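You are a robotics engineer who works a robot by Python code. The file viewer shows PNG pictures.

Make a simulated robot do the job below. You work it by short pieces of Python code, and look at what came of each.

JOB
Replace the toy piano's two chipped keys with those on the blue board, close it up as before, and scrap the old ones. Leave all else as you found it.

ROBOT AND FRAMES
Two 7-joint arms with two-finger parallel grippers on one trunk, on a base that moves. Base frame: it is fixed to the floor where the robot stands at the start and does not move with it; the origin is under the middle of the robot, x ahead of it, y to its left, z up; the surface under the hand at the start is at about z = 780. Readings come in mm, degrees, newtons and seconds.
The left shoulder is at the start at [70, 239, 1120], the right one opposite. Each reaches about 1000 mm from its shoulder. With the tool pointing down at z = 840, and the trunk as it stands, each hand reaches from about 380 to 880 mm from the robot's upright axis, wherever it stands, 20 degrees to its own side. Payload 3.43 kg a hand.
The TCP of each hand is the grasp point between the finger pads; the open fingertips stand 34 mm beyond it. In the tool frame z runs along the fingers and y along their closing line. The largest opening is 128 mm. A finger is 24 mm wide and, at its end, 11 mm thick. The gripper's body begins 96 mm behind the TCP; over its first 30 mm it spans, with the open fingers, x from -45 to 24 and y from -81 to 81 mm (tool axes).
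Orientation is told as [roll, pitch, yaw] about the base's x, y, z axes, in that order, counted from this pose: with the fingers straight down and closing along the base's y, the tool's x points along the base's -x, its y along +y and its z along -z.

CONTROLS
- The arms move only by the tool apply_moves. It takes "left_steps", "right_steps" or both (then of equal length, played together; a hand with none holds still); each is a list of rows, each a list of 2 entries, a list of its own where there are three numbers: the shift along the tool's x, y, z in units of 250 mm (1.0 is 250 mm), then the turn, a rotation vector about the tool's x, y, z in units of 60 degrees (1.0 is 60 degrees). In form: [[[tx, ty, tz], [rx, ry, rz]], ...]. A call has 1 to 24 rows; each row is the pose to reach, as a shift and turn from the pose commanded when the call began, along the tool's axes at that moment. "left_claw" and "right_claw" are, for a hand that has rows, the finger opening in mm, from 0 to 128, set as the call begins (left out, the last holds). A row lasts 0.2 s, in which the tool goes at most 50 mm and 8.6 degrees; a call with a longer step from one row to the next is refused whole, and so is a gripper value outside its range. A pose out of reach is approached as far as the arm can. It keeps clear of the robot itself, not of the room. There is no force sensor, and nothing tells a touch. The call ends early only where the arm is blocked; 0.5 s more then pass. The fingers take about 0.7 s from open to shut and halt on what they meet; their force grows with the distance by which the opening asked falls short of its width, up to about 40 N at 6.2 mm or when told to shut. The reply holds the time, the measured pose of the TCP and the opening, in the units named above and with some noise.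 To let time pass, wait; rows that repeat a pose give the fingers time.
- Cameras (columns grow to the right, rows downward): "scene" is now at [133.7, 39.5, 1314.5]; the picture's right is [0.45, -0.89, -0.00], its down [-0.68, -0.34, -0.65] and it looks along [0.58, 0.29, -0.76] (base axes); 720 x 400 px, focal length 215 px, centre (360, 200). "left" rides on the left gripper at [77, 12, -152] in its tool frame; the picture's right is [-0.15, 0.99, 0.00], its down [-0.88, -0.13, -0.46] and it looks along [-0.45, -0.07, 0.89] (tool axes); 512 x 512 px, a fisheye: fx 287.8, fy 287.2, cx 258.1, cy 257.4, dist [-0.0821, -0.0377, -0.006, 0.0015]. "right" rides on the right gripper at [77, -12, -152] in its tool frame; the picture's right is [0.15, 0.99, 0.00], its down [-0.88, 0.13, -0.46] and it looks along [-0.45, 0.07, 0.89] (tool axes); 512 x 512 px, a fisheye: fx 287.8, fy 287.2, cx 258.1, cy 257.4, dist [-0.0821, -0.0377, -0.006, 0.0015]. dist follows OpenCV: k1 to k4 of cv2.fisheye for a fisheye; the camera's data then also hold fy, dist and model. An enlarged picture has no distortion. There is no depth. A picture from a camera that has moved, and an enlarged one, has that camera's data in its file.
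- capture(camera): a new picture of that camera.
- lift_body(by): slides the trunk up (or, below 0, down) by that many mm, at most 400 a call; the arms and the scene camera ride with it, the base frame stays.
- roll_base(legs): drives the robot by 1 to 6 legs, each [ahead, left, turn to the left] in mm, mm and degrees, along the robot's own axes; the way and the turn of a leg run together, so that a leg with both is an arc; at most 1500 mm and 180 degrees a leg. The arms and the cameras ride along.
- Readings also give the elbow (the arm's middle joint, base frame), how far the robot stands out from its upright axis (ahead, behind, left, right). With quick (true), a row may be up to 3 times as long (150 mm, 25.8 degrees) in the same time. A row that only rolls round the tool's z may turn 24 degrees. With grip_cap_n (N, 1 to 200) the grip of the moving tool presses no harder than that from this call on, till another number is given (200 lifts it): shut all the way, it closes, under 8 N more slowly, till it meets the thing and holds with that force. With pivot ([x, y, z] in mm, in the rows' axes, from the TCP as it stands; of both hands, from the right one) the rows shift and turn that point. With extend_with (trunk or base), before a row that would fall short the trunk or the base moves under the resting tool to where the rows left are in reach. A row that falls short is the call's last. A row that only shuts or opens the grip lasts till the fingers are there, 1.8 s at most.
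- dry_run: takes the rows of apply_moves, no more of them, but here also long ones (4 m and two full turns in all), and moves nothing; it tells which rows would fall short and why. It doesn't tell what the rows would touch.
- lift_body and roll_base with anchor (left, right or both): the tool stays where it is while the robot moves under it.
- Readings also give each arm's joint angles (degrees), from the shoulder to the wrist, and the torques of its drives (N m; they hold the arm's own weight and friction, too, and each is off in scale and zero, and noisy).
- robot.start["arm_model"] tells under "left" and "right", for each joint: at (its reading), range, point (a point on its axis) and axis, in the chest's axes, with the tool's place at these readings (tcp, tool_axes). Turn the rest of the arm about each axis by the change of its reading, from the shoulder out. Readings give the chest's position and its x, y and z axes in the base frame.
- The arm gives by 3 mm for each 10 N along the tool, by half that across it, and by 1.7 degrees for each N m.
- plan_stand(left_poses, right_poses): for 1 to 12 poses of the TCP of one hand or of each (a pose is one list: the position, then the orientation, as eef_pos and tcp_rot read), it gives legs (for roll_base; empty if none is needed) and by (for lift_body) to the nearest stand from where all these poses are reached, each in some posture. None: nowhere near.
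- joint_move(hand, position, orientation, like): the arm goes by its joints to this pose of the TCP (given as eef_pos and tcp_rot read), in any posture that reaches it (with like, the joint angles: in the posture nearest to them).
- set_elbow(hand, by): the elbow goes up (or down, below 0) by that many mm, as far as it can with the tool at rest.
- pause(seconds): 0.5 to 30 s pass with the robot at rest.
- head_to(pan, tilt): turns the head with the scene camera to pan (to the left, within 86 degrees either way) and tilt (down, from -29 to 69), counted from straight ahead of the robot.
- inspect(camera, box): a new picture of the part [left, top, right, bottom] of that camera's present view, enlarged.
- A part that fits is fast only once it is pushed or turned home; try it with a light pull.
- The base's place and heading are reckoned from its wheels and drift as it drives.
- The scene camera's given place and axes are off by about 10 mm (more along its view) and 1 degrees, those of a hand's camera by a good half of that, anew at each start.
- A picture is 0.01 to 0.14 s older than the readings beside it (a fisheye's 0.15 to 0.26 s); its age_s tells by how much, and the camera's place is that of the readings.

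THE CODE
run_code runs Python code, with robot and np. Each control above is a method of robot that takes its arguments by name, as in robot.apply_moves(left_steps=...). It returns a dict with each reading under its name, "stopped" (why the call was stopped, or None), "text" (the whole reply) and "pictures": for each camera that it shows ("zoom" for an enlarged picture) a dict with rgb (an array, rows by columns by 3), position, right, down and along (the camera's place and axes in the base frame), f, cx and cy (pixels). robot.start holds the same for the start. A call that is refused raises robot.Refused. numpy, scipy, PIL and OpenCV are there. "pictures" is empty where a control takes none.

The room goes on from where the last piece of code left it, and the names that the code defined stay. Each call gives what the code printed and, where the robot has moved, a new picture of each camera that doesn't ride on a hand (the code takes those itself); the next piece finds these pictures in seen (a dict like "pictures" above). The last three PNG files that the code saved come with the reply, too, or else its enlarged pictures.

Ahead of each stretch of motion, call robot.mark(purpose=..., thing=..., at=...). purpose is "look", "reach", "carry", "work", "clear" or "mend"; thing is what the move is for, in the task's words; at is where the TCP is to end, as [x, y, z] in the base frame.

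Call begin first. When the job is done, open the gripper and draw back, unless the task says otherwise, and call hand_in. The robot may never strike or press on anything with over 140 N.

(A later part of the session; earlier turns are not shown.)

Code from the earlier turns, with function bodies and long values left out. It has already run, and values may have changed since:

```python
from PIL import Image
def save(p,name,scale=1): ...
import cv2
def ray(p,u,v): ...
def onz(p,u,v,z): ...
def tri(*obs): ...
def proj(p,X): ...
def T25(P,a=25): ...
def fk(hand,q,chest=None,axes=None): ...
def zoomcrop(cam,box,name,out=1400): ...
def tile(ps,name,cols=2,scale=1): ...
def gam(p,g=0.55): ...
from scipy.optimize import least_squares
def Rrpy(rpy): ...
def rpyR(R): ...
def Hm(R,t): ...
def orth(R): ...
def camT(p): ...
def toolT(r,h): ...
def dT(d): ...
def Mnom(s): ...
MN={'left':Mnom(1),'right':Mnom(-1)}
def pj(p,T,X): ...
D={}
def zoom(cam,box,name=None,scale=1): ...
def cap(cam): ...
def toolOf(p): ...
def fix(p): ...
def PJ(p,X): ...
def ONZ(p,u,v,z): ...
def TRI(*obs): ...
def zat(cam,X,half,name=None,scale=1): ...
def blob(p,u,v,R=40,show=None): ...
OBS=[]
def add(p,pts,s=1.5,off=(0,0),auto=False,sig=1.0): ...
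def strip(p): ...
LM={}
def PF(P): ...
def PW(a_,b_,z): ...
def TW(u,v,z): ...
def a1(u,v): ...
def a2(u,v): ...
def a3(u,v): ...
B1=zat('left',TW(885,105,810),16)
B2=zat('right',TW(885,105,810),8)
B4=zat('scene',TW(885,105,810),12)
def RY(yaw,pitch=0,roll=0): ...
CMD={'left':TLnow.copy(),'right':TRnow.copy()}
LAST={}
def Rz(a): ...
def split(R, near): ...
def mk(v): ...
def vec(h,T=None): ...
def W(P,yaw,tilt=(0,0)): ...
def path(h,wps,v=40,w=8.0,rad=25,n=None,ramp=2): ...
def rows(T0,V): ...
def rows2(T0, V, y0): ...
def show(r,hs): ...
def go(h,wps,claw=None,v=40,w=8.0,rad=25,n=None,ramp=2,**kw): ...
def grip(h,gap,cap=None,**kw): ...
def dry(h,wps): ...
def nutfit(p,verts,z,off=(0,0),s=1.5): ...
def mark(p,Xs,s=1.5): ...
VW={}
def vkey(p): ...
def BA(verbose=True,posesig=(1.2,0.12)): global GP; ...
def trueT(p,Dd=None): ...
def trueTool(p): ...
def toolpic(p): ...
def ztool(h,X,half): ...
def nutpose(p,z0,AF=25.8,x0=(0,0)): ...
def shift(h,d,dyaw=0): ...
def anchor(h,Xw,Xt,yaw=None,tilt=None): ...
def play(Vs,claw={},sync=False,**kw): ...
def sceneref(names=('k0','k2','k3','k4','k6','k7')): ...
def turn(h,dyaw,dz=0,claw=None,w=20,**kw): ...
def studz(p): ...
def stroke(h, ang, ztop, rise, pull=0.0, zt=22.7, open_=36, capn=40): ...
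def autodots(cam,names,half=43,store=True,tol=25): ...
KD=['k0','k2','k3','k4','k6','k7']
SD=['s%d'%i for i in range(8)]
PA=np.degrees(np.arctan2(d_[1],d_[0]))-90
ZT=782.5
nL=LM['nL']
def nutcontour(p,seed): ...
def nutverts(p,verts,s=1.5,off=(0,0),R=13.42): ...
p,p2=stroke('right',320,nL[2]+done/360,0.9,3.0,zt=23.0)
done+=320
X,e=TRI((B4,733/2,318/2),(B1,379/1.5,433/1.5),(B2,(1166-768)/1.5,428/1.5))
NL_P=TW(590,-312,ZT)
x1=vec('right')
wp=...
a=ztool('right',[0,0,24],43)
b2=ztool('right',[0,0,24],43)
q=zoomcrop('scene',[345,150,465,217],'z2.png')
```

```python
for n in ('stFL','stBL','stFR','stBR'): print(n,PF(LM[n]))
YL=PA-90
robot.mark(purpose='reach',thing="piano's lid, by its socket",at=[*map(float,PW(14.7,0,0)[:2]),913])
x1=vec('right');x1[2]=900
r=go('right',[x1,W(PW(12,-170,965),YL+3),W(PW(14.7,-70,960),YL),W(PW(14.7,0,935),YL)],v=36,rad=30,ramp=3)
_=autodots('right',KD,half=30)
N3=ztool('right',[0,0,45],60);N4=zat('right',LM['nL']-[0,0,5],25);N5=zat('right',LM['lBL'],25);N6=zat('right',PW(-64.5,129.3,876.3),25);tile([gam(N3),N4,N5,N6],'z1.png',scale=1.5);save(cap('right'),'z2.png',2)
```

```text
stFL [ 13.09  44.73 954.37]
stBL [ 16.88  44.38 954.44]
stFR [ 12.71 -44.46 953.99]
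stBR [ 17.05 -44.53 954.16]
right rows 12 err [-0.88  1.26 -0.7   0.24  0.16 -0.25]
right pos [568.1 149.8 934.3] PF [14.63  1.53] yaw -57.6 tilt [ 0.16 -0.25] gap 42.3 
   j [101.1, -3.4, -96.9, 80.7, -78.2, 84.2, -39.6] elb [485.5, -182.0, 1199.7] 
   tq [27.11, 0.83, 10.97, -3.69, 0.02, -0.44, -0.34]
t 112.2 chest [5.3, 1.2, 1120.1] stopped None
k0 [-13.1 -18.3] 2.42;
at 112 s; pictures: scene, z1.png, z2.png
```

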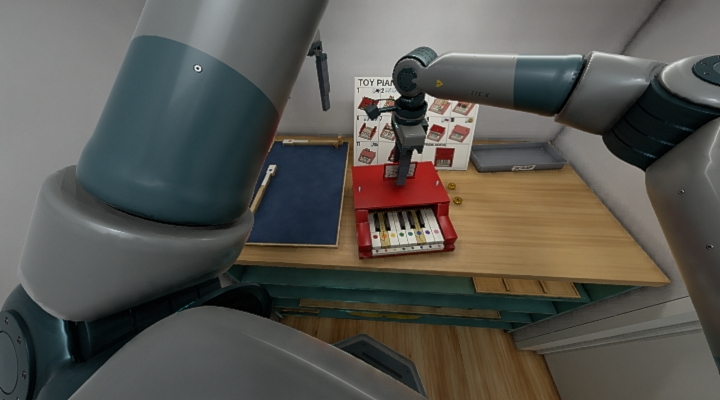

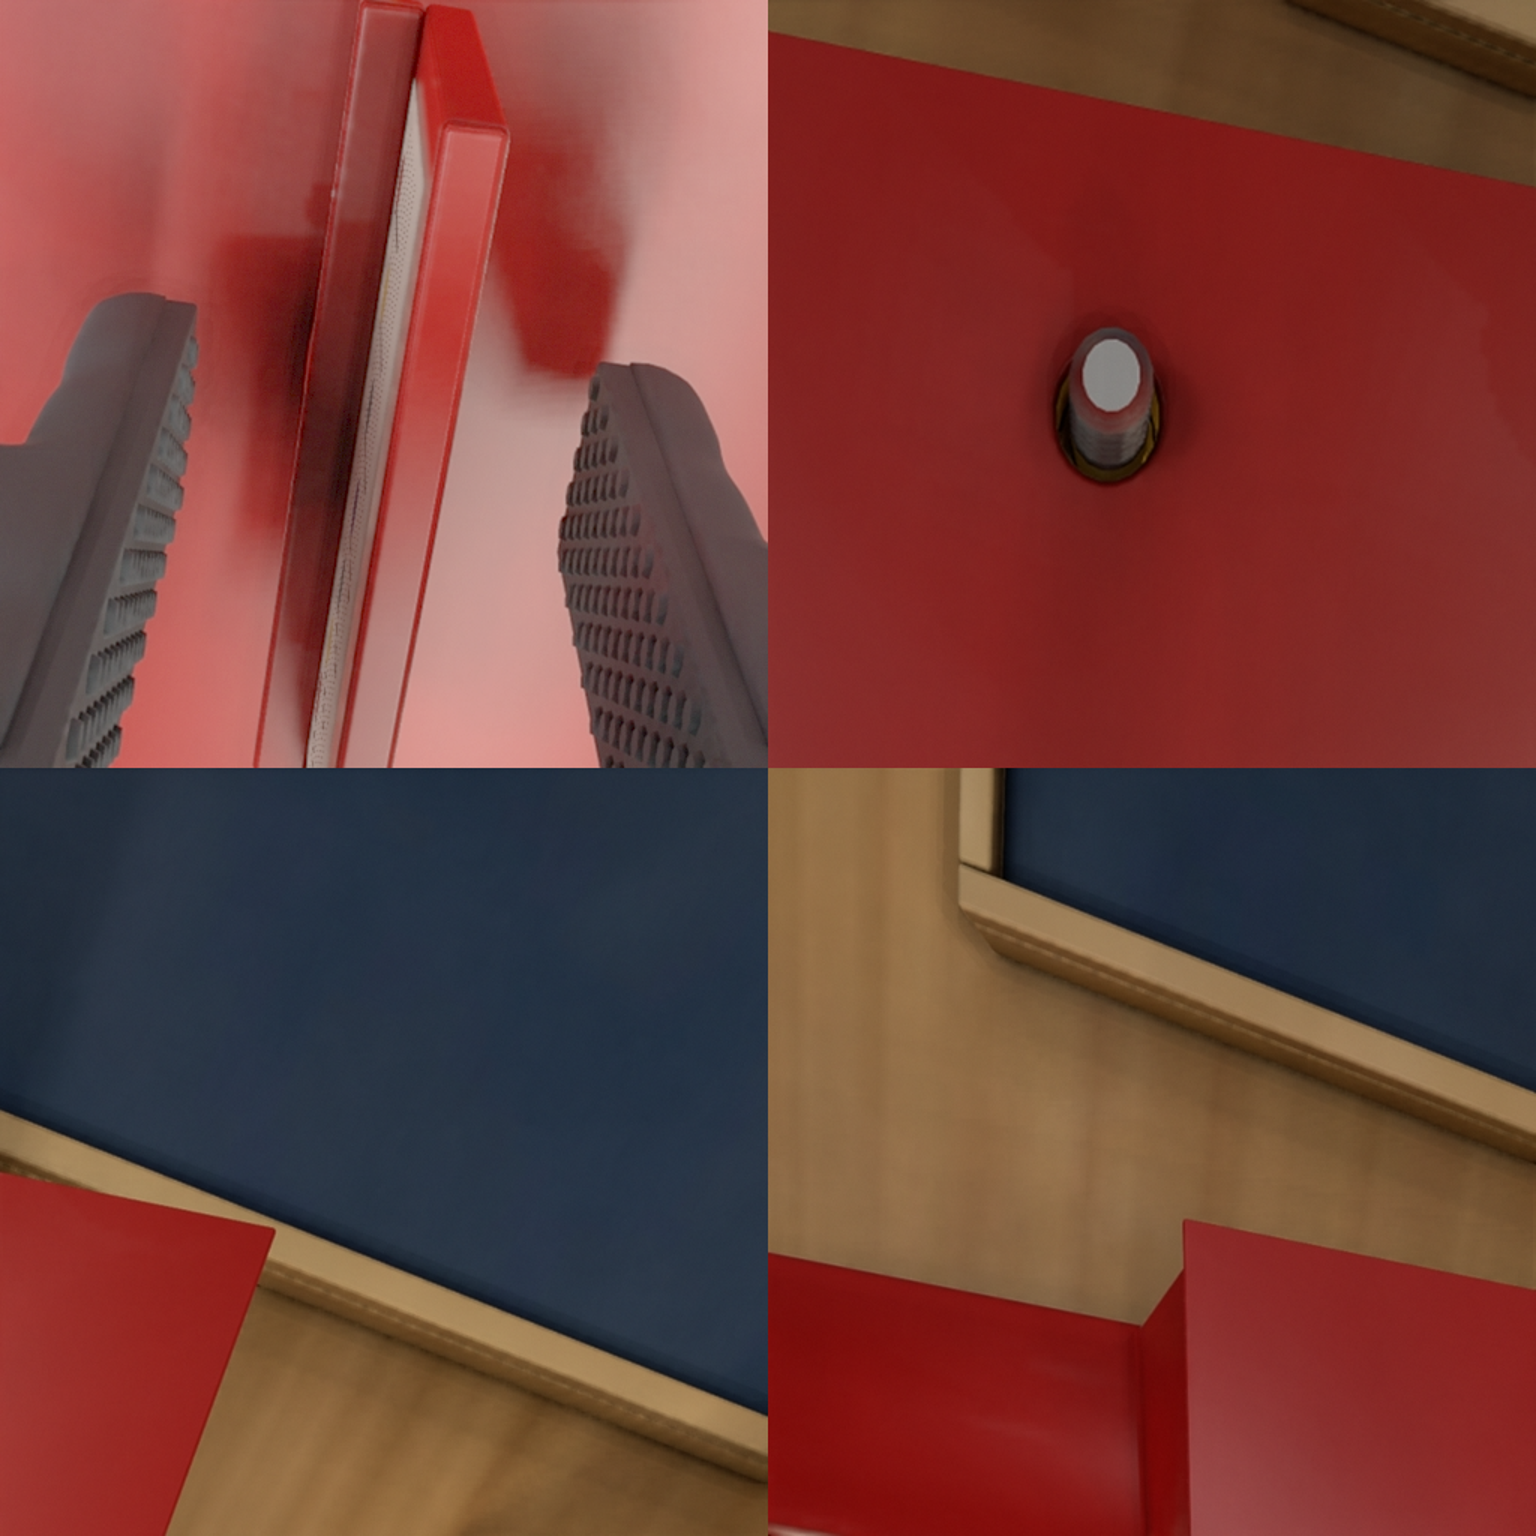

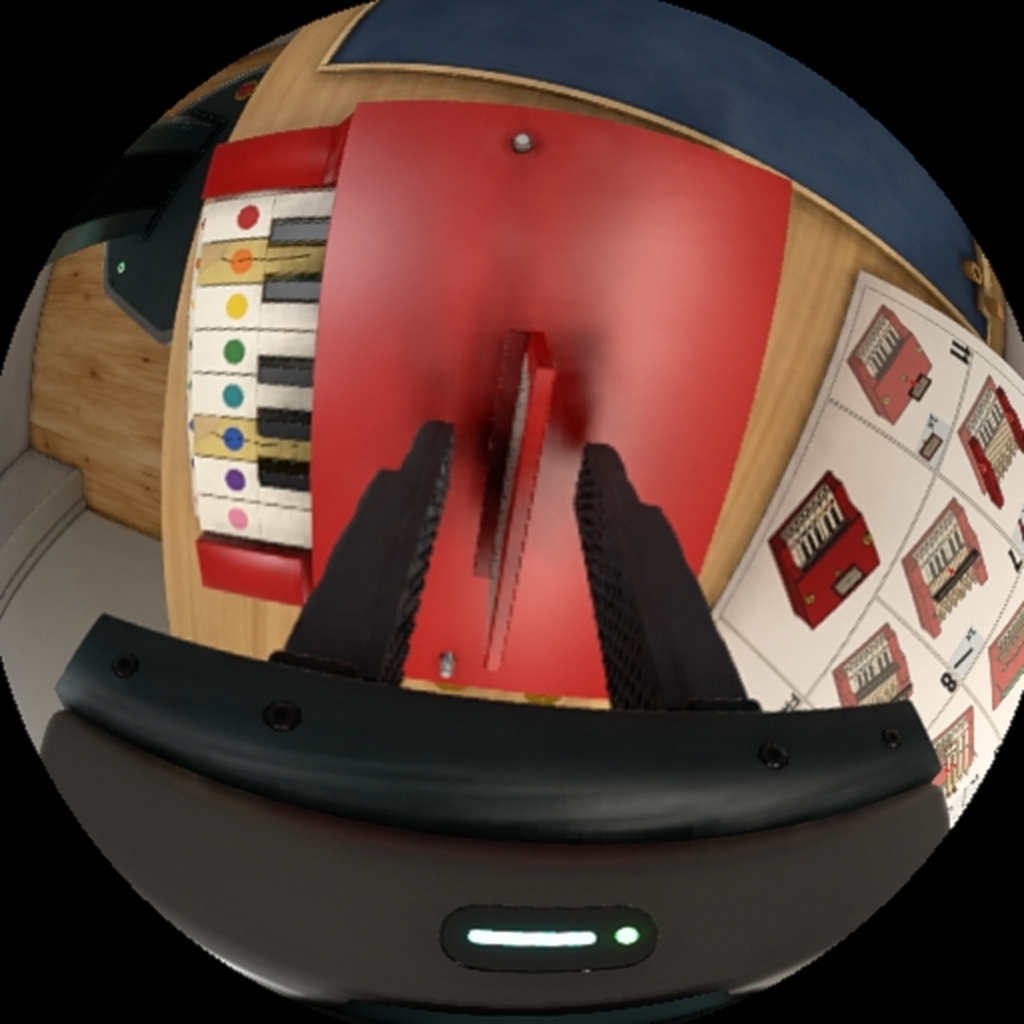

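```python
def autodots(cam,names,half=30,store=True,tol=4.5,verbose=True):
    out=[];p0=cap(cam)
    for n in names:
        u,v=PJ(p0,LM[n]);Wd,Ht=p0['rgb'].shape[1],p0['rgb'].shape[0]
        if cam!='scene' and np.hypot(u-258,v-257)>262: continue
        if not(8<u<Wd-8 and 8<v<Ht-8): continue
        p=zat(cam,LM[n],half);u,v=PJ(p,LM[n]);dd=13 if n[0]!='s' else 8
        ring=np.array([PJ(p,LM[n]+dd/2*np.array([np.cos(t),np.sin(t),0])) for t in np.arange(24)*np.pi/12]);area=cv2.contourArea(ring.astype(np.float32));dia=np.ptp(ring,axis=0).max()
        b=blob(p,u,v,R=int(dia*1.5)+8)
        if b is None: continue
        c=p['rgb'][int(b[1]),int(b[0])].astype(float)
        if (c.max()-c.min())/max(c.max(),1)<0.22: continue
        if not(0.8<b[2]/area<1.25) or np.linalg.norm(ONZ(p,b[0],b[1],LM[n][2])-LM[n])>tol: 
            if verbose: print('rej',n,round(b[2]/area,2),end='; ')
            continue
        out.append((strip(p),b[0],b[1],n,0.8))
        if verbose: print(n,round(b[2]/area,2),end='; ')
    if verbose: print()
    if store: OBS.extend(out)
    return out
def locate(h,obs,rs=0.15,apply=False,store=True):
    # true tool pose from landmarks; orientation prior from the reading
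    T0=toolOf(obs[0][0]);M=MN[h]@dT(D[h])
    def res(x,raw=False):
        T=T0@dT(x)@M;e=np.array([(pj(p,T,LM[n])-[u,v])*np.linalg.norm(LM[n]-T[:3,3])/p['f'] for p,u,v,n,sg in obs])
        return e if raw else np.r_[(e/0.2).ravel(),x[:3]/3,x[3:]/rs]
    s_=least_squares(res,np.zeros(6),loss='soft_l1');T=T0@dT(s_.x)
    if store: VW[vkey(obs[0][0])]=s_.x
    a=vec(h,T);print('located',PF(a[:3]),a[3:],'minus cmd (piano axes)',PF(a[:3])-PF(vec(h)[:3]),a[3:]-vec(h)[3:],'res',np.abs(res(s_.x,True)).max().round(2))
    if apply: CMD[h][:3,3]=T[:3,3]
    return T
OBS=[o for o in OBS if not(o[0]['cam']=='right' and vkey(o[0])==vkey(N3))]
o=autodots('right',KD)
add(N5,dict(lBL=(275,1229)),1.5,(0,768));add(N6,dict(lFL=(1184,1219)),1.5,(768,768));add(N4,dict(stL=(1111,374)),1.5,(768,0));add(N3,dict(stFL=(443,122),stBL=(511,130)))
OBS=[x for x in OBS if not(x[3]=='lFL' and x[0]['cam']=='left')]
add(q,dict(stL=(170,437),stR=(1075,371),lFL=(121,683),lFR=(1223,595),lBL=(74,197),lBR=(1005,132)),1400/720);_=autodots('scene',KD+SD)
N7=zat('right',LM['nR']-[0,0,5],20);save(N7,'z1.png',1.5)
BA()
PO=(LM['nL']+LM['nR'])/2;d_=LM['k0']-LM['k7'];PA=np.degrees(np.arctan2(d_[1],d_[0]))-90;print(PO,PA)
for n in ('nL','nR','stL','lBR','lFR','lFL','lBL','k7','k0','stFL','stBL','stFR','stBR'): print(n,PF(LM[n]))
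T=locate('right',[x for x in OBS if vkey(x[0])==vkey(N3)])
```

```text
k0 1.09; k2 1.09; k3 1.09; k4 1.09; k6 1.09; k7 1.1; 
k0 1.05; k2 1.05; k3 1.05; k4 1.06; k6 1.06; k7 1.08; s0 0.94; s1 0.85; rej s2 0.79; s3 0.95; s4 0.95; s5 0.84; s6 0.87; rej s7 0.8; 
left [-3.58  6.38 -2.5  -0.91  0.53 -0.25] +- [0.26 0.41 0.86 0.12 0.08 0.08]
right [ 1.17  1.53  8.66 -0.01 -0.22  0.01] +- [0.28 0.37 0.82 0.11 0.08 0.07]
scene [ -2.19  -3.18 -10.54   0.    -0.58   0.47] +- [1.54 1.8  1.28 0.16 0.13 0.12]
grip [  11.71   65.18   23.47   29.29   53.37 -105.82] fr [-0.   0.3  0.3 -0.5 -0.3 -0.7  0.3  1.4  0.2 -0.3 -0.4 -0.7 -0.1 -0.2
 -0.2  0.3  0.1  0.7 -0.1  0.1 -0.1  0.1  0.2  0.5  0.2 -0.1 -0.2 -0.7
  0.2 -0.1 -0.2 -0.1 -0.4  0.1  0.2  0.3 -0.3 -0.6 -0.8  0.2 -0.1]
rms 0.3787028759681417
   left [ 514.7  463.1 1225.7] [ 0.01  0.25 -0.11 -0.02 -0.03  0.09]
   left [ 516.1  463.6 1223.8] [ 0.03 -0.02 -1.43 -0.01  0.04 -0.08]
   right [ 439.4  -85.6 1286.2] [ 0.41  1.94 -0.45  0.02 -0.03  0.03]
   right [ 515.7  209.5 1087. ] [-2.35  2.63 -0.37  0.05 -0.   -0.07]
   right [ 570.6  -19.9 1074.8] [ 1.52  1.3   1.04  0.03  0.01 -0.04]
   right [ 668.6  -10.6 1120.3] [ 0.85  0.81  1.59  0.01  0.02 -0.  ]
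   scene [ 133.5   39.6 1314.2] [-0.    0.04  0.08 -0.01 -0.01  0.02]
   scene [ 133.7   41.  1315.2] [ 0.08  0.05  0.23  0.   -0.   -0.02]
   scene [ 133.9   40.3 1317.1] [-0.15 -0.14 -0.01 -0.01  0.02  0.02]
   scene [ 134.    40.  1316.8] [ 0.05  0.   -0.44  0.01 -0.01 -0.02]
[555.97 140.89 890.4 ] 32.13246835054743
nL [  0.02 112.23 890.79]
nR [  -0.02 -112.23  890.  ]
stL [  0.01 112.08 888.68]
lBR [ 104.46 -129.17  875.78]
lFR [ -64.46 -129.38  876.03]
lFL [-64.68 129.62 876.81]
lBL [104.24 129.59 876.55]
k7 [-126.93  -82.17  827.57]
k0 [-126.93   82.31  828.01]
stFL [ 12.63  44.55 954.18]
stBL [ 17.24  44.57 954.05]
stFR [ 12.71 -44.48 953.71]
stBR [ 17.06 -44.54 953.87]
located [ 15.11  -1.43 934.28] [-57.55   0.17  -0.15] minus cmd (piano axes) [ 0.03 -1.   -0.72] [ 0.3   0.17 -0.15] res 0.21
at 112 s; pictures: z1.png
```

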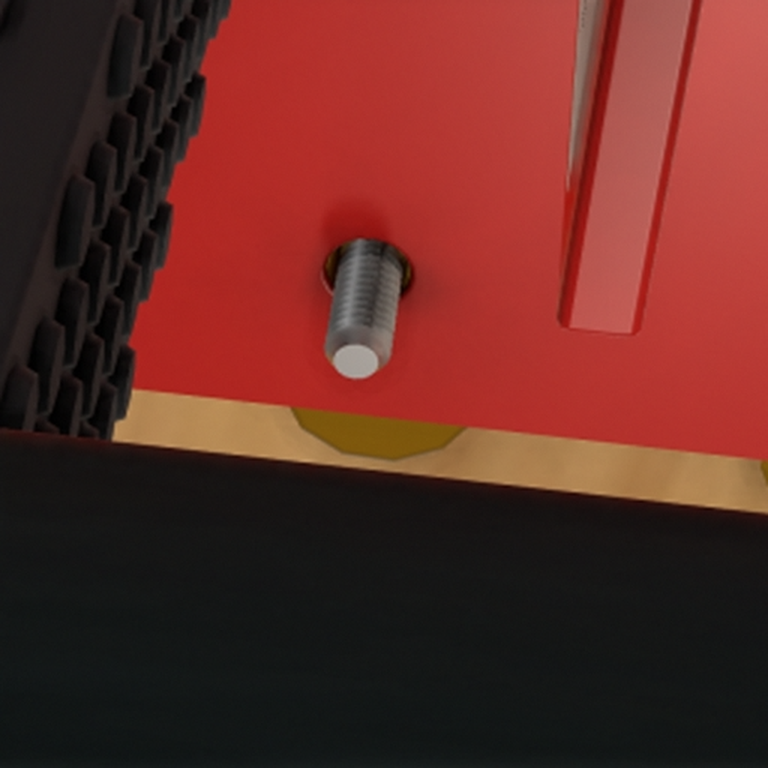

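```python
add(N7,dict(stR=(355,361)))
CMD['right'][:3,3]=T[:3,3];YL=PA-90
r=go('right',[W(PW(14.9,0,912.6),YL-0.2)],v=10)
r=grip('right',0,25)
o=autodots('right',KD);T=locate('right',o);LIDCMD=vec('right').copy();LIDT=T.copy()
N3=ztool('right',[0,0,20],75);H1=zat('right',LM['stL'],22);H2=zat('right',LM['stR'],22);S1=zat('scene',PW(15,0,900),20)
tile([gam(N3),H1,H2],'z1.png',scale=1.5);save(S1,'z2.png',2)
```

```text
right rows 4 err [-0.29  2.08 -1.1   0.17  0.19 -0.12]
right pos [568.3 150.9 911.5] PF [15.76  1.92] yaw -57.9 tilt [ 0.19 -0.12] gap 42.3 
   j [100.4, -3.8, -99.0, 80.8, -78.5, 82.1, -38.9] elb [489.1, -178.5, 1188.2] 
   tq [27.41, 0.61, 10.53, -3.87, 0.12, -0.44, -0.44]
t 113.8 chest [5.4, 0.2, 1116.6] stopped None
right rows 1 err [-0.09  2.38 -1.    0.17  0.14 -0.03]
right pos [568.5 151.2 911.6] PF [16.09  2.07] yaw -57.9 tilt [ 0.14 -0.03] gap 17.8 
   j [100.4, -3.9, -99.0, 80.5, -78.4, 82.2, -39.1] elb [493.2, -179.7, 1190.5] 
   tq [27.12, 0.84, 11.17, -4.33, 0.19, -0.54, -0.31]
t 115.2 chest [5.3, -0.0, 1116.6] stopped None
k0 1.06; k2 1.05; k3 1.06; k4 1.06; k6 1.07; k7 1.08; 
located [ 15.65   2.26 911.61] [-57.91   0.1   -0.15] minus cmd (piano axes) [ 0.75  2.26 -0.99] [ 0.16  0.1  -0.15] res 0.07
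Traceback (most recent call last):
  File "code44", line 7, in <module>
    N3=ztool('right',[0,0,20],75);H1=zat('right',LM['stL'],22);H2=zat('right',LM['stR'],22);S1=zat('scene',PW(15,0,900),20)
                                                                              ~~^^^^^^^
KeyError: 'stR'
at 115 s; pictures: scene, 394_zoom.png, 396_zoom.png, 398_zoom.png
```

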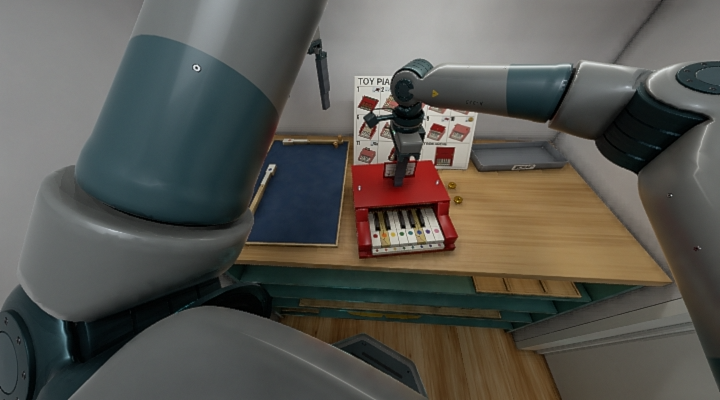

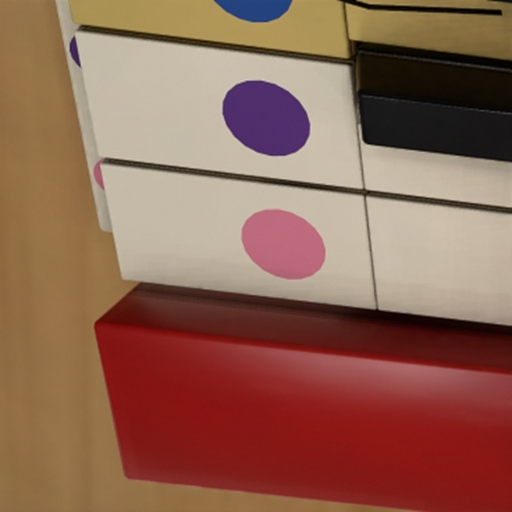

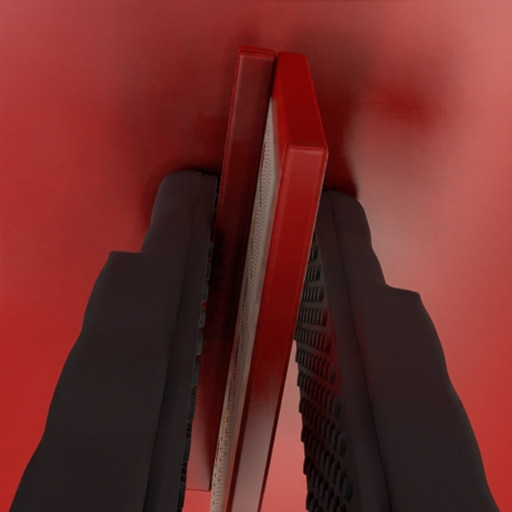

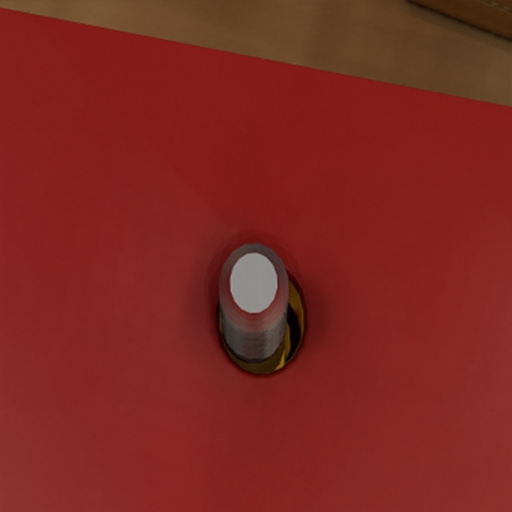

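```python
LM['stR']=PW(0,-112.15,887.9)
H2=zat('right',LM['stR'],22)
CMD['right'][:3,3]=T[:3,3]
LID_P=TW(450,-600,ZT)
robot.mark(purpose='carry',thing="lid with the music stand to the table",at=[*map(float,LID_P[:2]),ZT+42])
x=vec('right');x[:3]=PW(15.05,2.26,915);x2=x.copy();x2[2]=937
r=go('right',[x,x2],v=7,rad=3)
H3=zat('right',LM['stL']+[0,0,10],30);H4=zat('right',LM['stR']+[0,0,10],30)
tile([H1,H2,H3,H4],'z1.png',scale=1.5);zoomcrop('scene',[335,140,475,218],'z2.png');print(sceneref().mean(0))
```

```text
right rows 6 err [-1.02 -1.81 -0.2   0.17 -0.05  0.08]
right pos [566.5 149.  936.8] PF [13.23  1.27] yaw -57.9 tilt [-0.05  0.08] gap 17.8 
   j [102.3, -3.6, -97.5, 80.7, -76.8, 84.0, -39.2] elb [487.5, -179.4, 1204.3] 
   tq [29.03, 1.87, 11.62, -3.78, 0.02, -0.47, -0.3]
t 117.5 chest [5.6, 0.2, 1116.6] stopped None
[0.1  0.09]
at 117 s; pictures: scene, z1.png, z2.png
```

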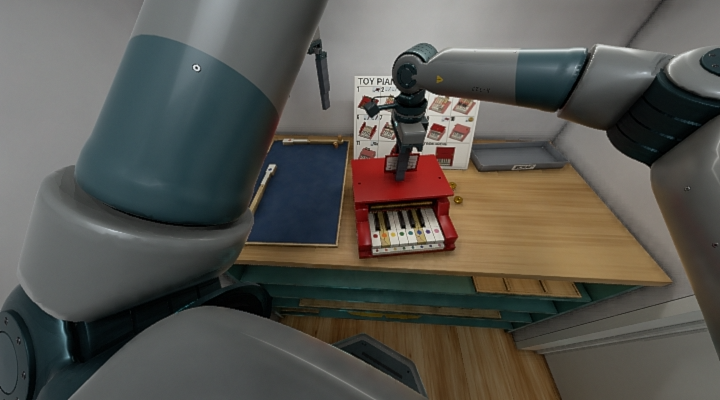

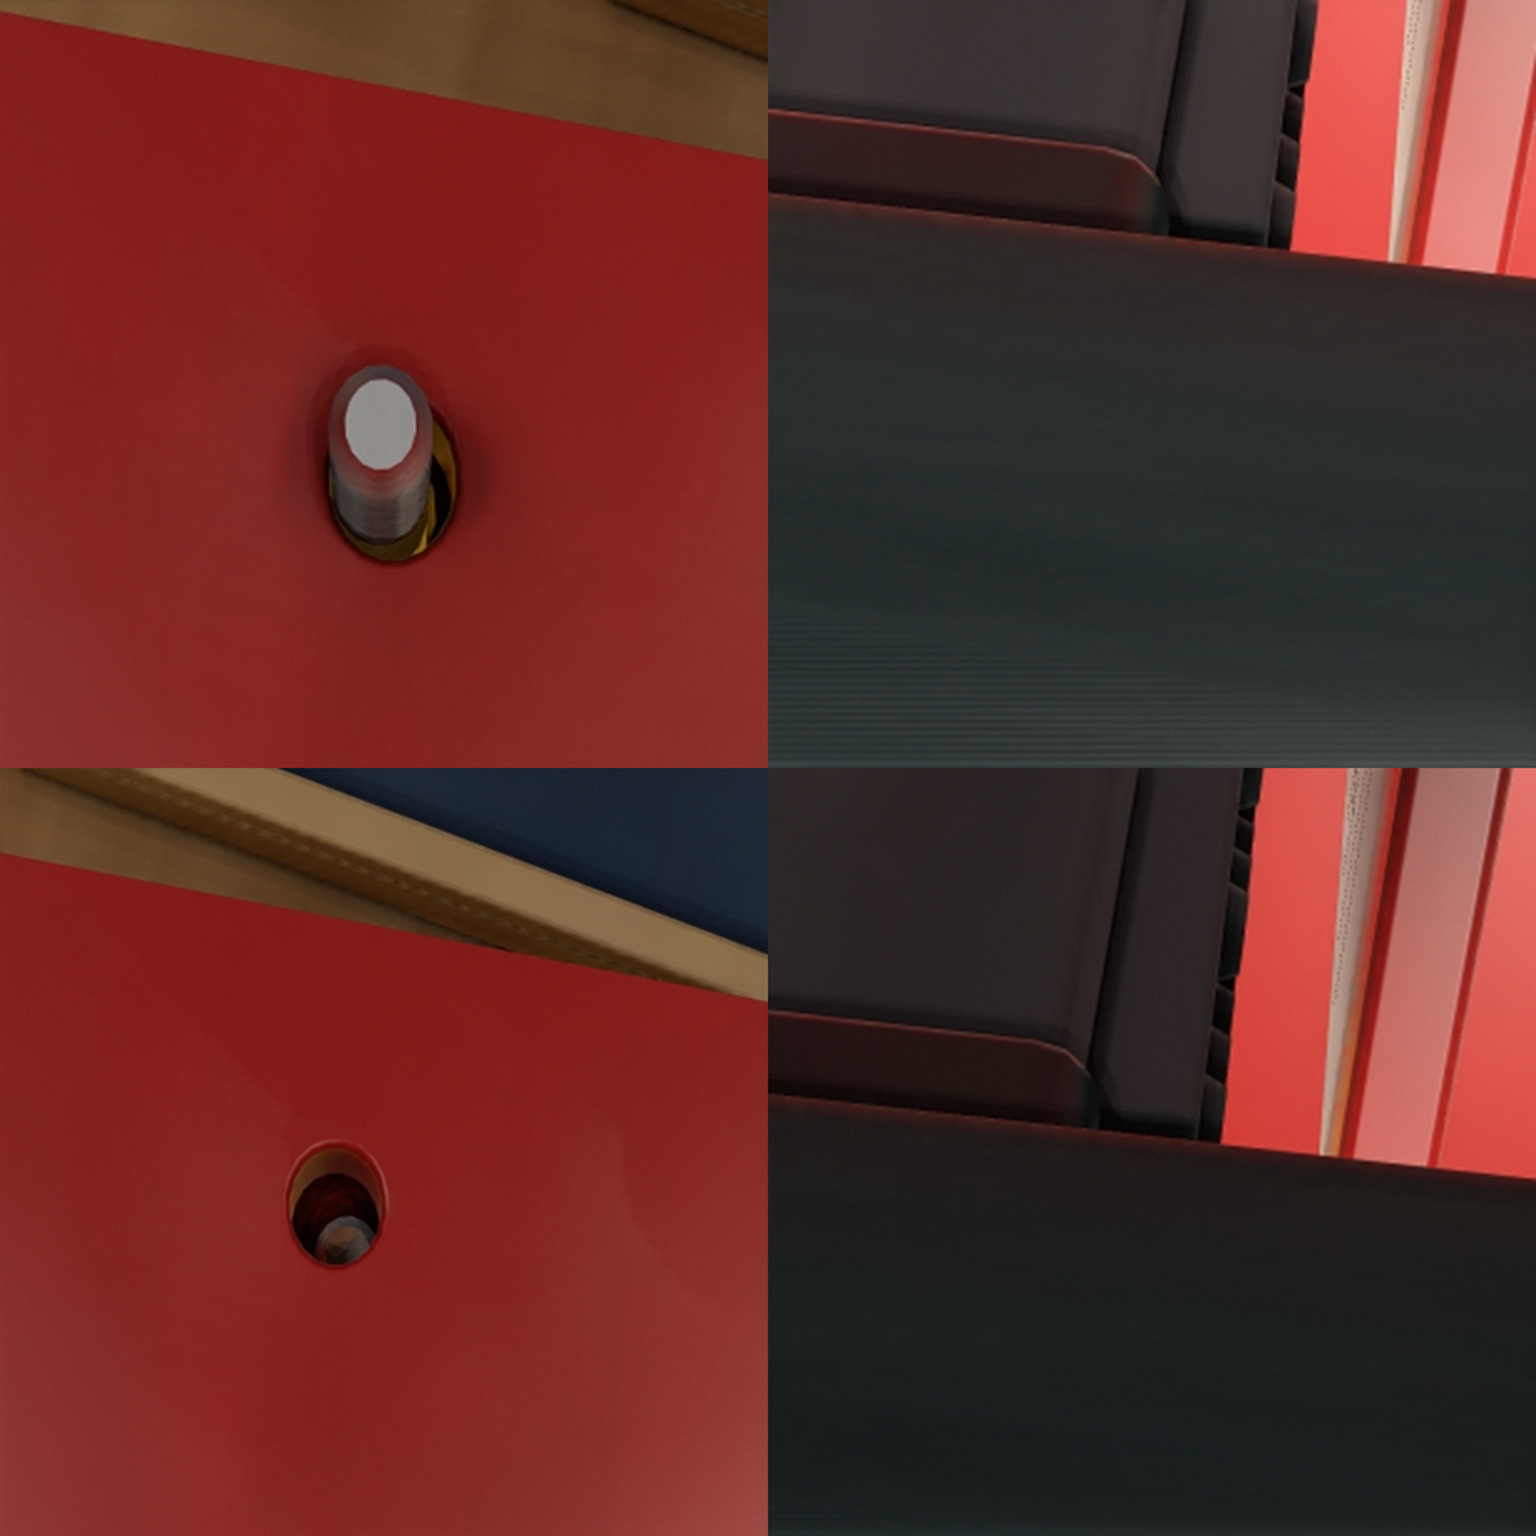

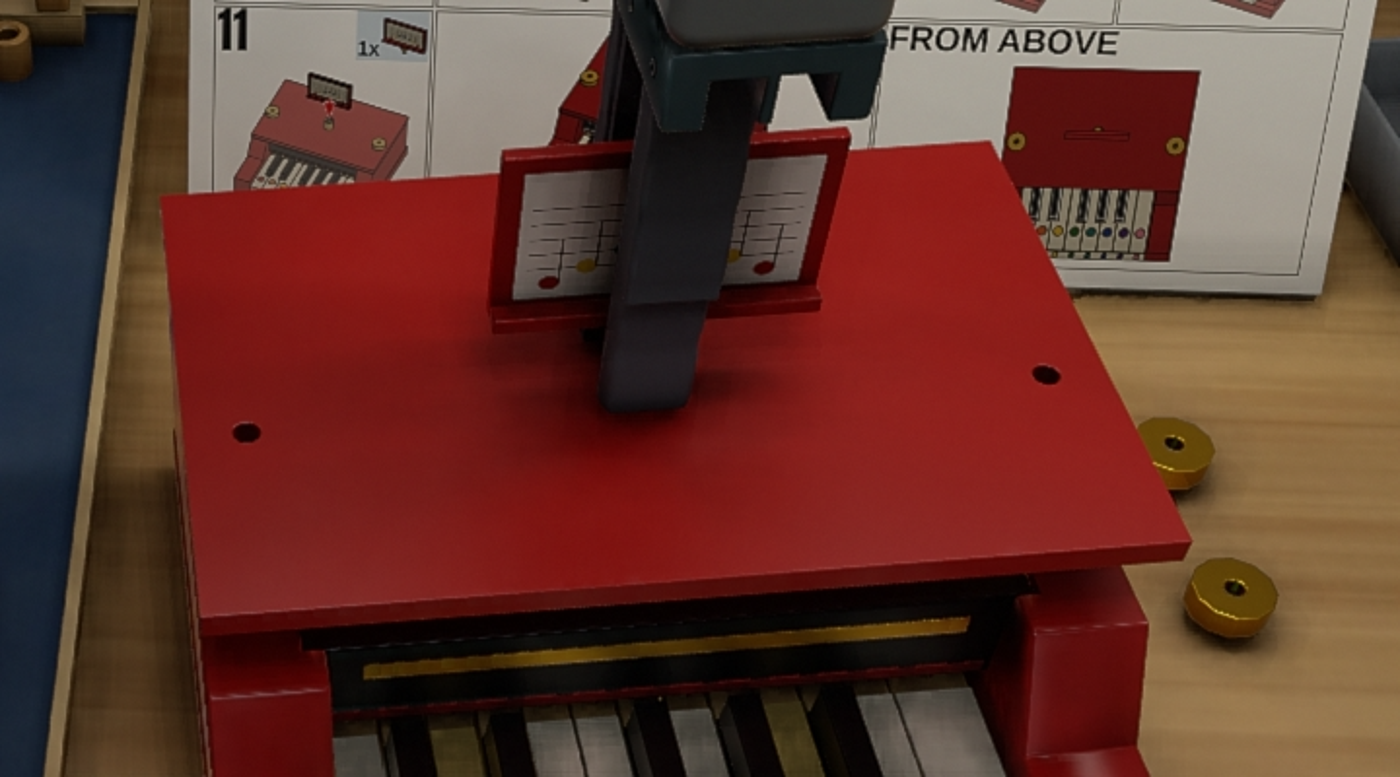

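```python
o=autodots('right',KD,verbose=False);T=locate('right',o)
Z=zoom('scene',[335,140,475,218]);k=1400/720
ztop=876.3+(T[2,3]-911.61)
X=ONZ(Z,1192/k,541/k,ztop);print(PF(X));
for dz in (5,6,7,8,9): print(dz,PJ(Z,X-[0,0,dz])*k)
save(zat('scene',X,6),'z2.png',2)
LID_P=TW(447,-595,ZT)
x1=vec('right');x1[2]=952
wp=[x1,W(PW(0,-230,958),YL-3),W([*LID_P[:2],900],-65),W([*LID_P[:2],ZT+53],-65)]
print(dry('right',wp))
r=go('right',wp,v=30,rad=30,ramp=3)
zoomcrop('scene',[490,170,660,280],'z1.png');PI=zoomcrop('scene',[340,150,470,260],'z3.png')
```

```text
located [ 13.76   2.05 936.58] [-58.01   0.06   0.03] minus cmd (piano axes) [-1.29 -0.21 -0.42] [0.06 0.06 0.03] res 0.07
[ -65.94 -129.61  901.27]
5 [1185.88  553.68]
6 [1184.67  556.19]
7 [1183.46  558.7 ]
8 [1182.25  561.2 ]
9 [1181.04  563.69]
every row is in reach
right rows 23 err [ 0.12 -1.06  0.7   0.1   0.22 -0.23]
right pos [ 656.7 -351.4  836.2] PF [-176.54 -470.46] yaw -64.9 tilt [ 0.22 -0.23] gap 17.8 
   j [93.5, 48.7, -103.1, 89.3, -87.8, 79.1, -74.9] elb [375.8, -538.9, 1133.5] 
   tq [27.09, -2.1, 12.02, -2.18, 0.05, -0.26, -0.36]
t 123.3 chest [5.0, -0.8, 1123.0] stopped None
at 123 s; pictures: scene, z2.png, z1.png, z3.png
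```

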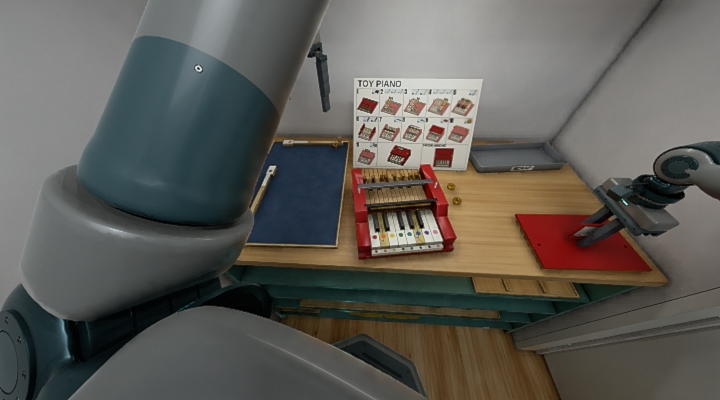

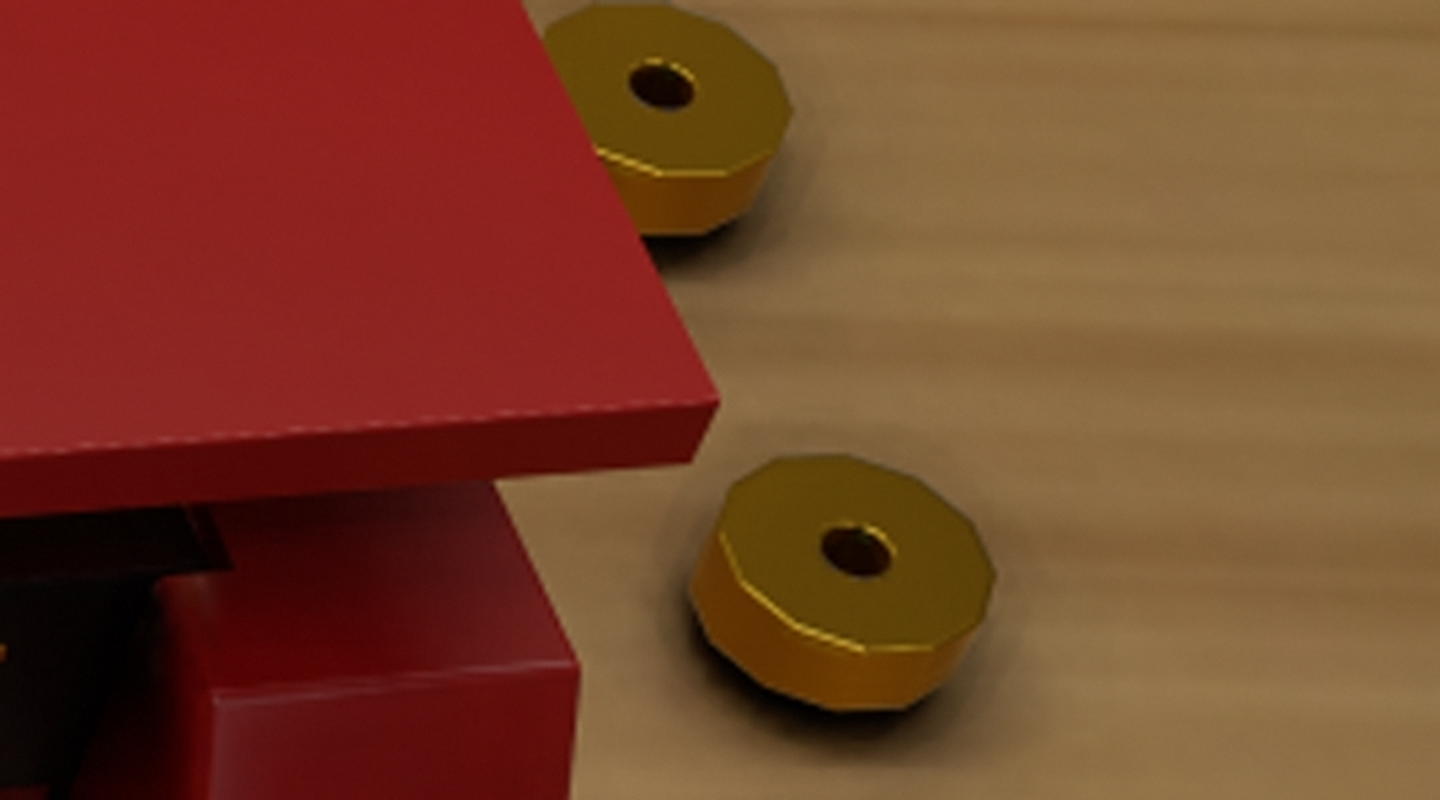

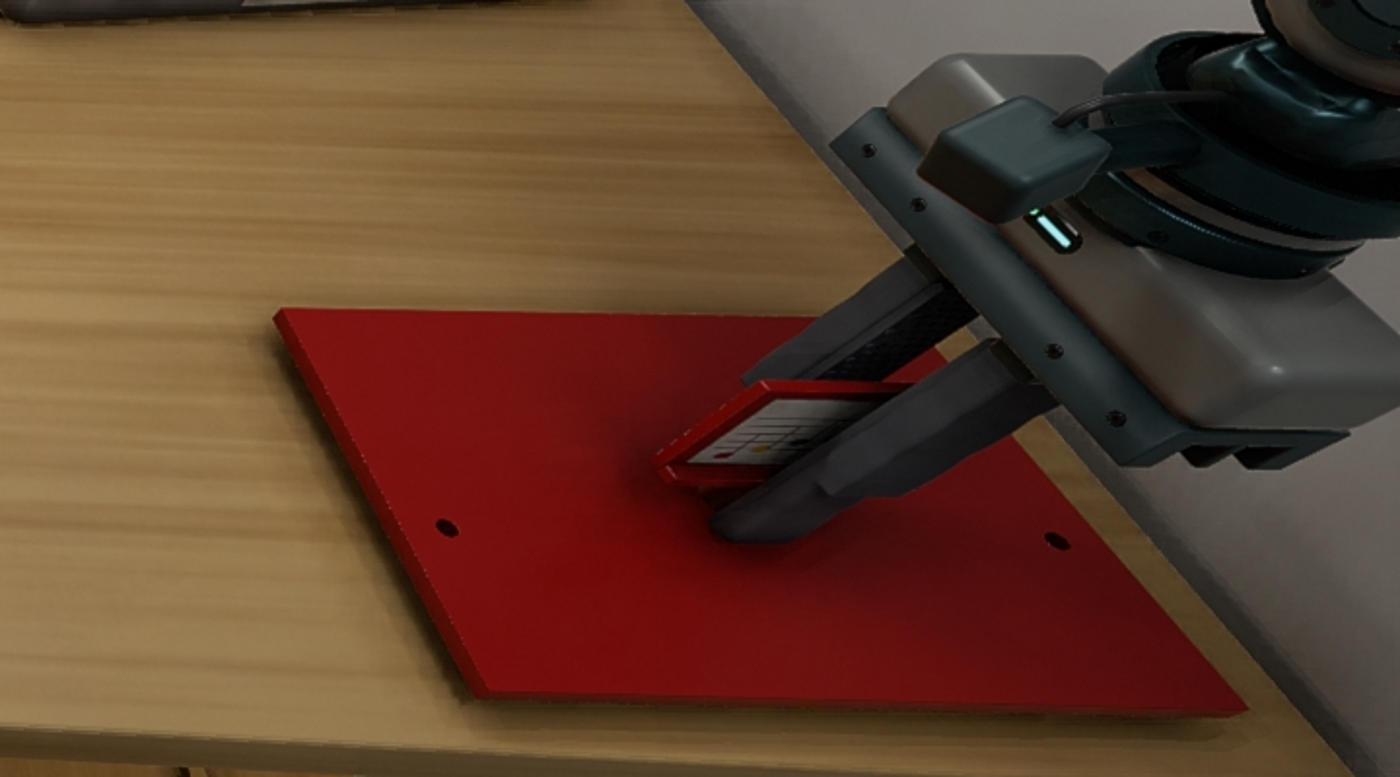

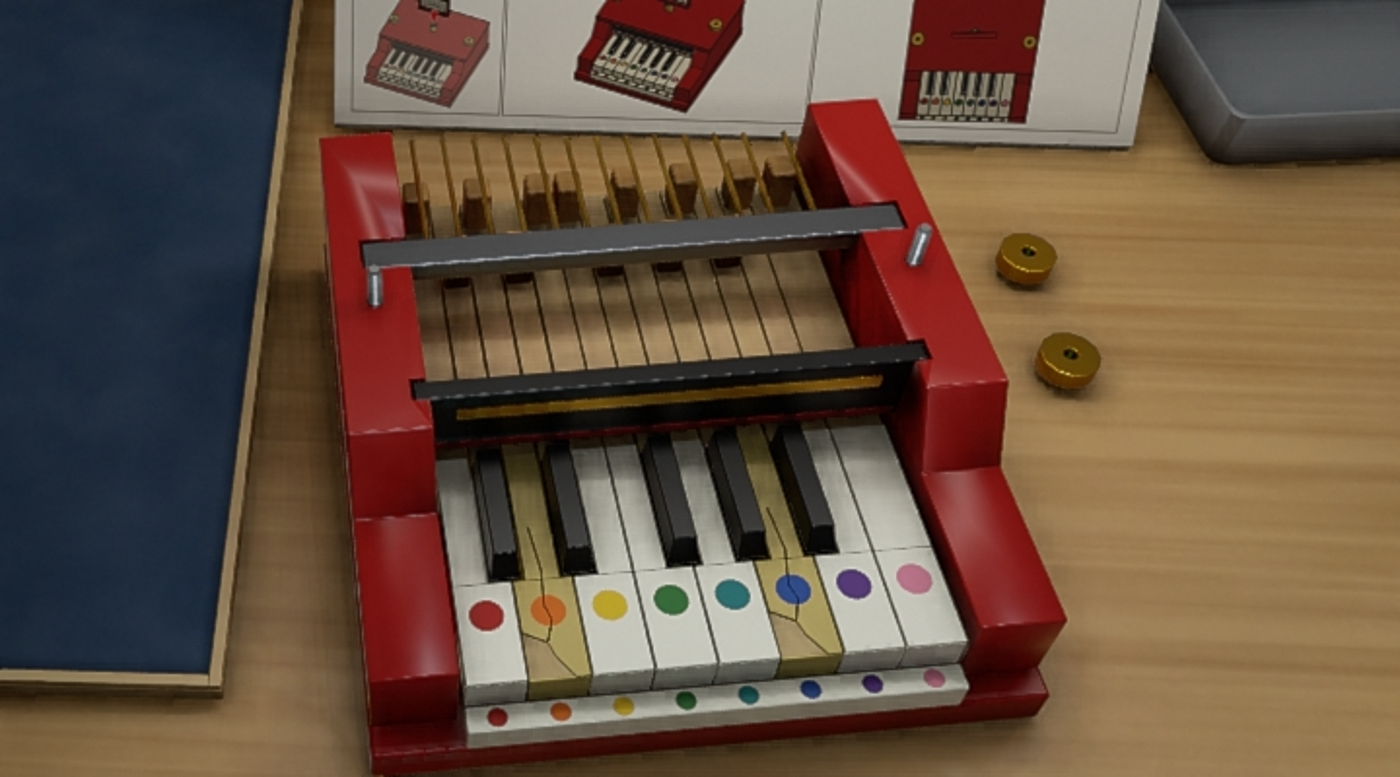

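```python
r=go('right',[W([*LID_P[:2],ZT+42.0],-65)],v=6)
robot.mark(purpose='clear',thing="lid",at=[*map(float,LID_P[:2]),ZT+42])
r=grip('right',42,quiet=True);LIDV=vec('right').copy()
_=autodots('scene',KD+SD,verbose=False)
E1=zat('scene',PW(25,85,865),14);E2=zat('scene',PW(25,-85,865),14);E3=zat('scene',PW(-45,85,860),14);E4=zat('scene',PW(-45,-85,860),14)
tile([E1,E2,E3,E4],'z1.png',scale=1.0)
F1=zat('left',PW(25,60,850),26);F2=zat('left',PW(25,-60,850),22);F3=zat('left',PW(-45,70,860),20);F4=zat('left',PW(-45,-70,860),16)
tile([F1,F2,F3,F4],'z2.png',scale=1.5)
```

```text
right rows 4 err [ 0.62 -1.26  0.6  -0.    0.18 -0.14]
right pos [ 657.2 -351.6  825.1] PF [-176.22 -470.89] yaw -65.0 tilt [ 0.18 -0.14] gap 17.8 
   j [92.6, 48.5, -103.2, 88.9, -88.3, 78.3, -75.0] elb [380.1, -538.4, 1131.5] 
   tq [26.46, -1.92, 11.66, -2.3, -0.01, -0.41, -0.36]
t 124.5 chest [5.0, -0.8, 1123.0] stopped None
at 125 s; pictures: scene, z1.png, z2.png
```

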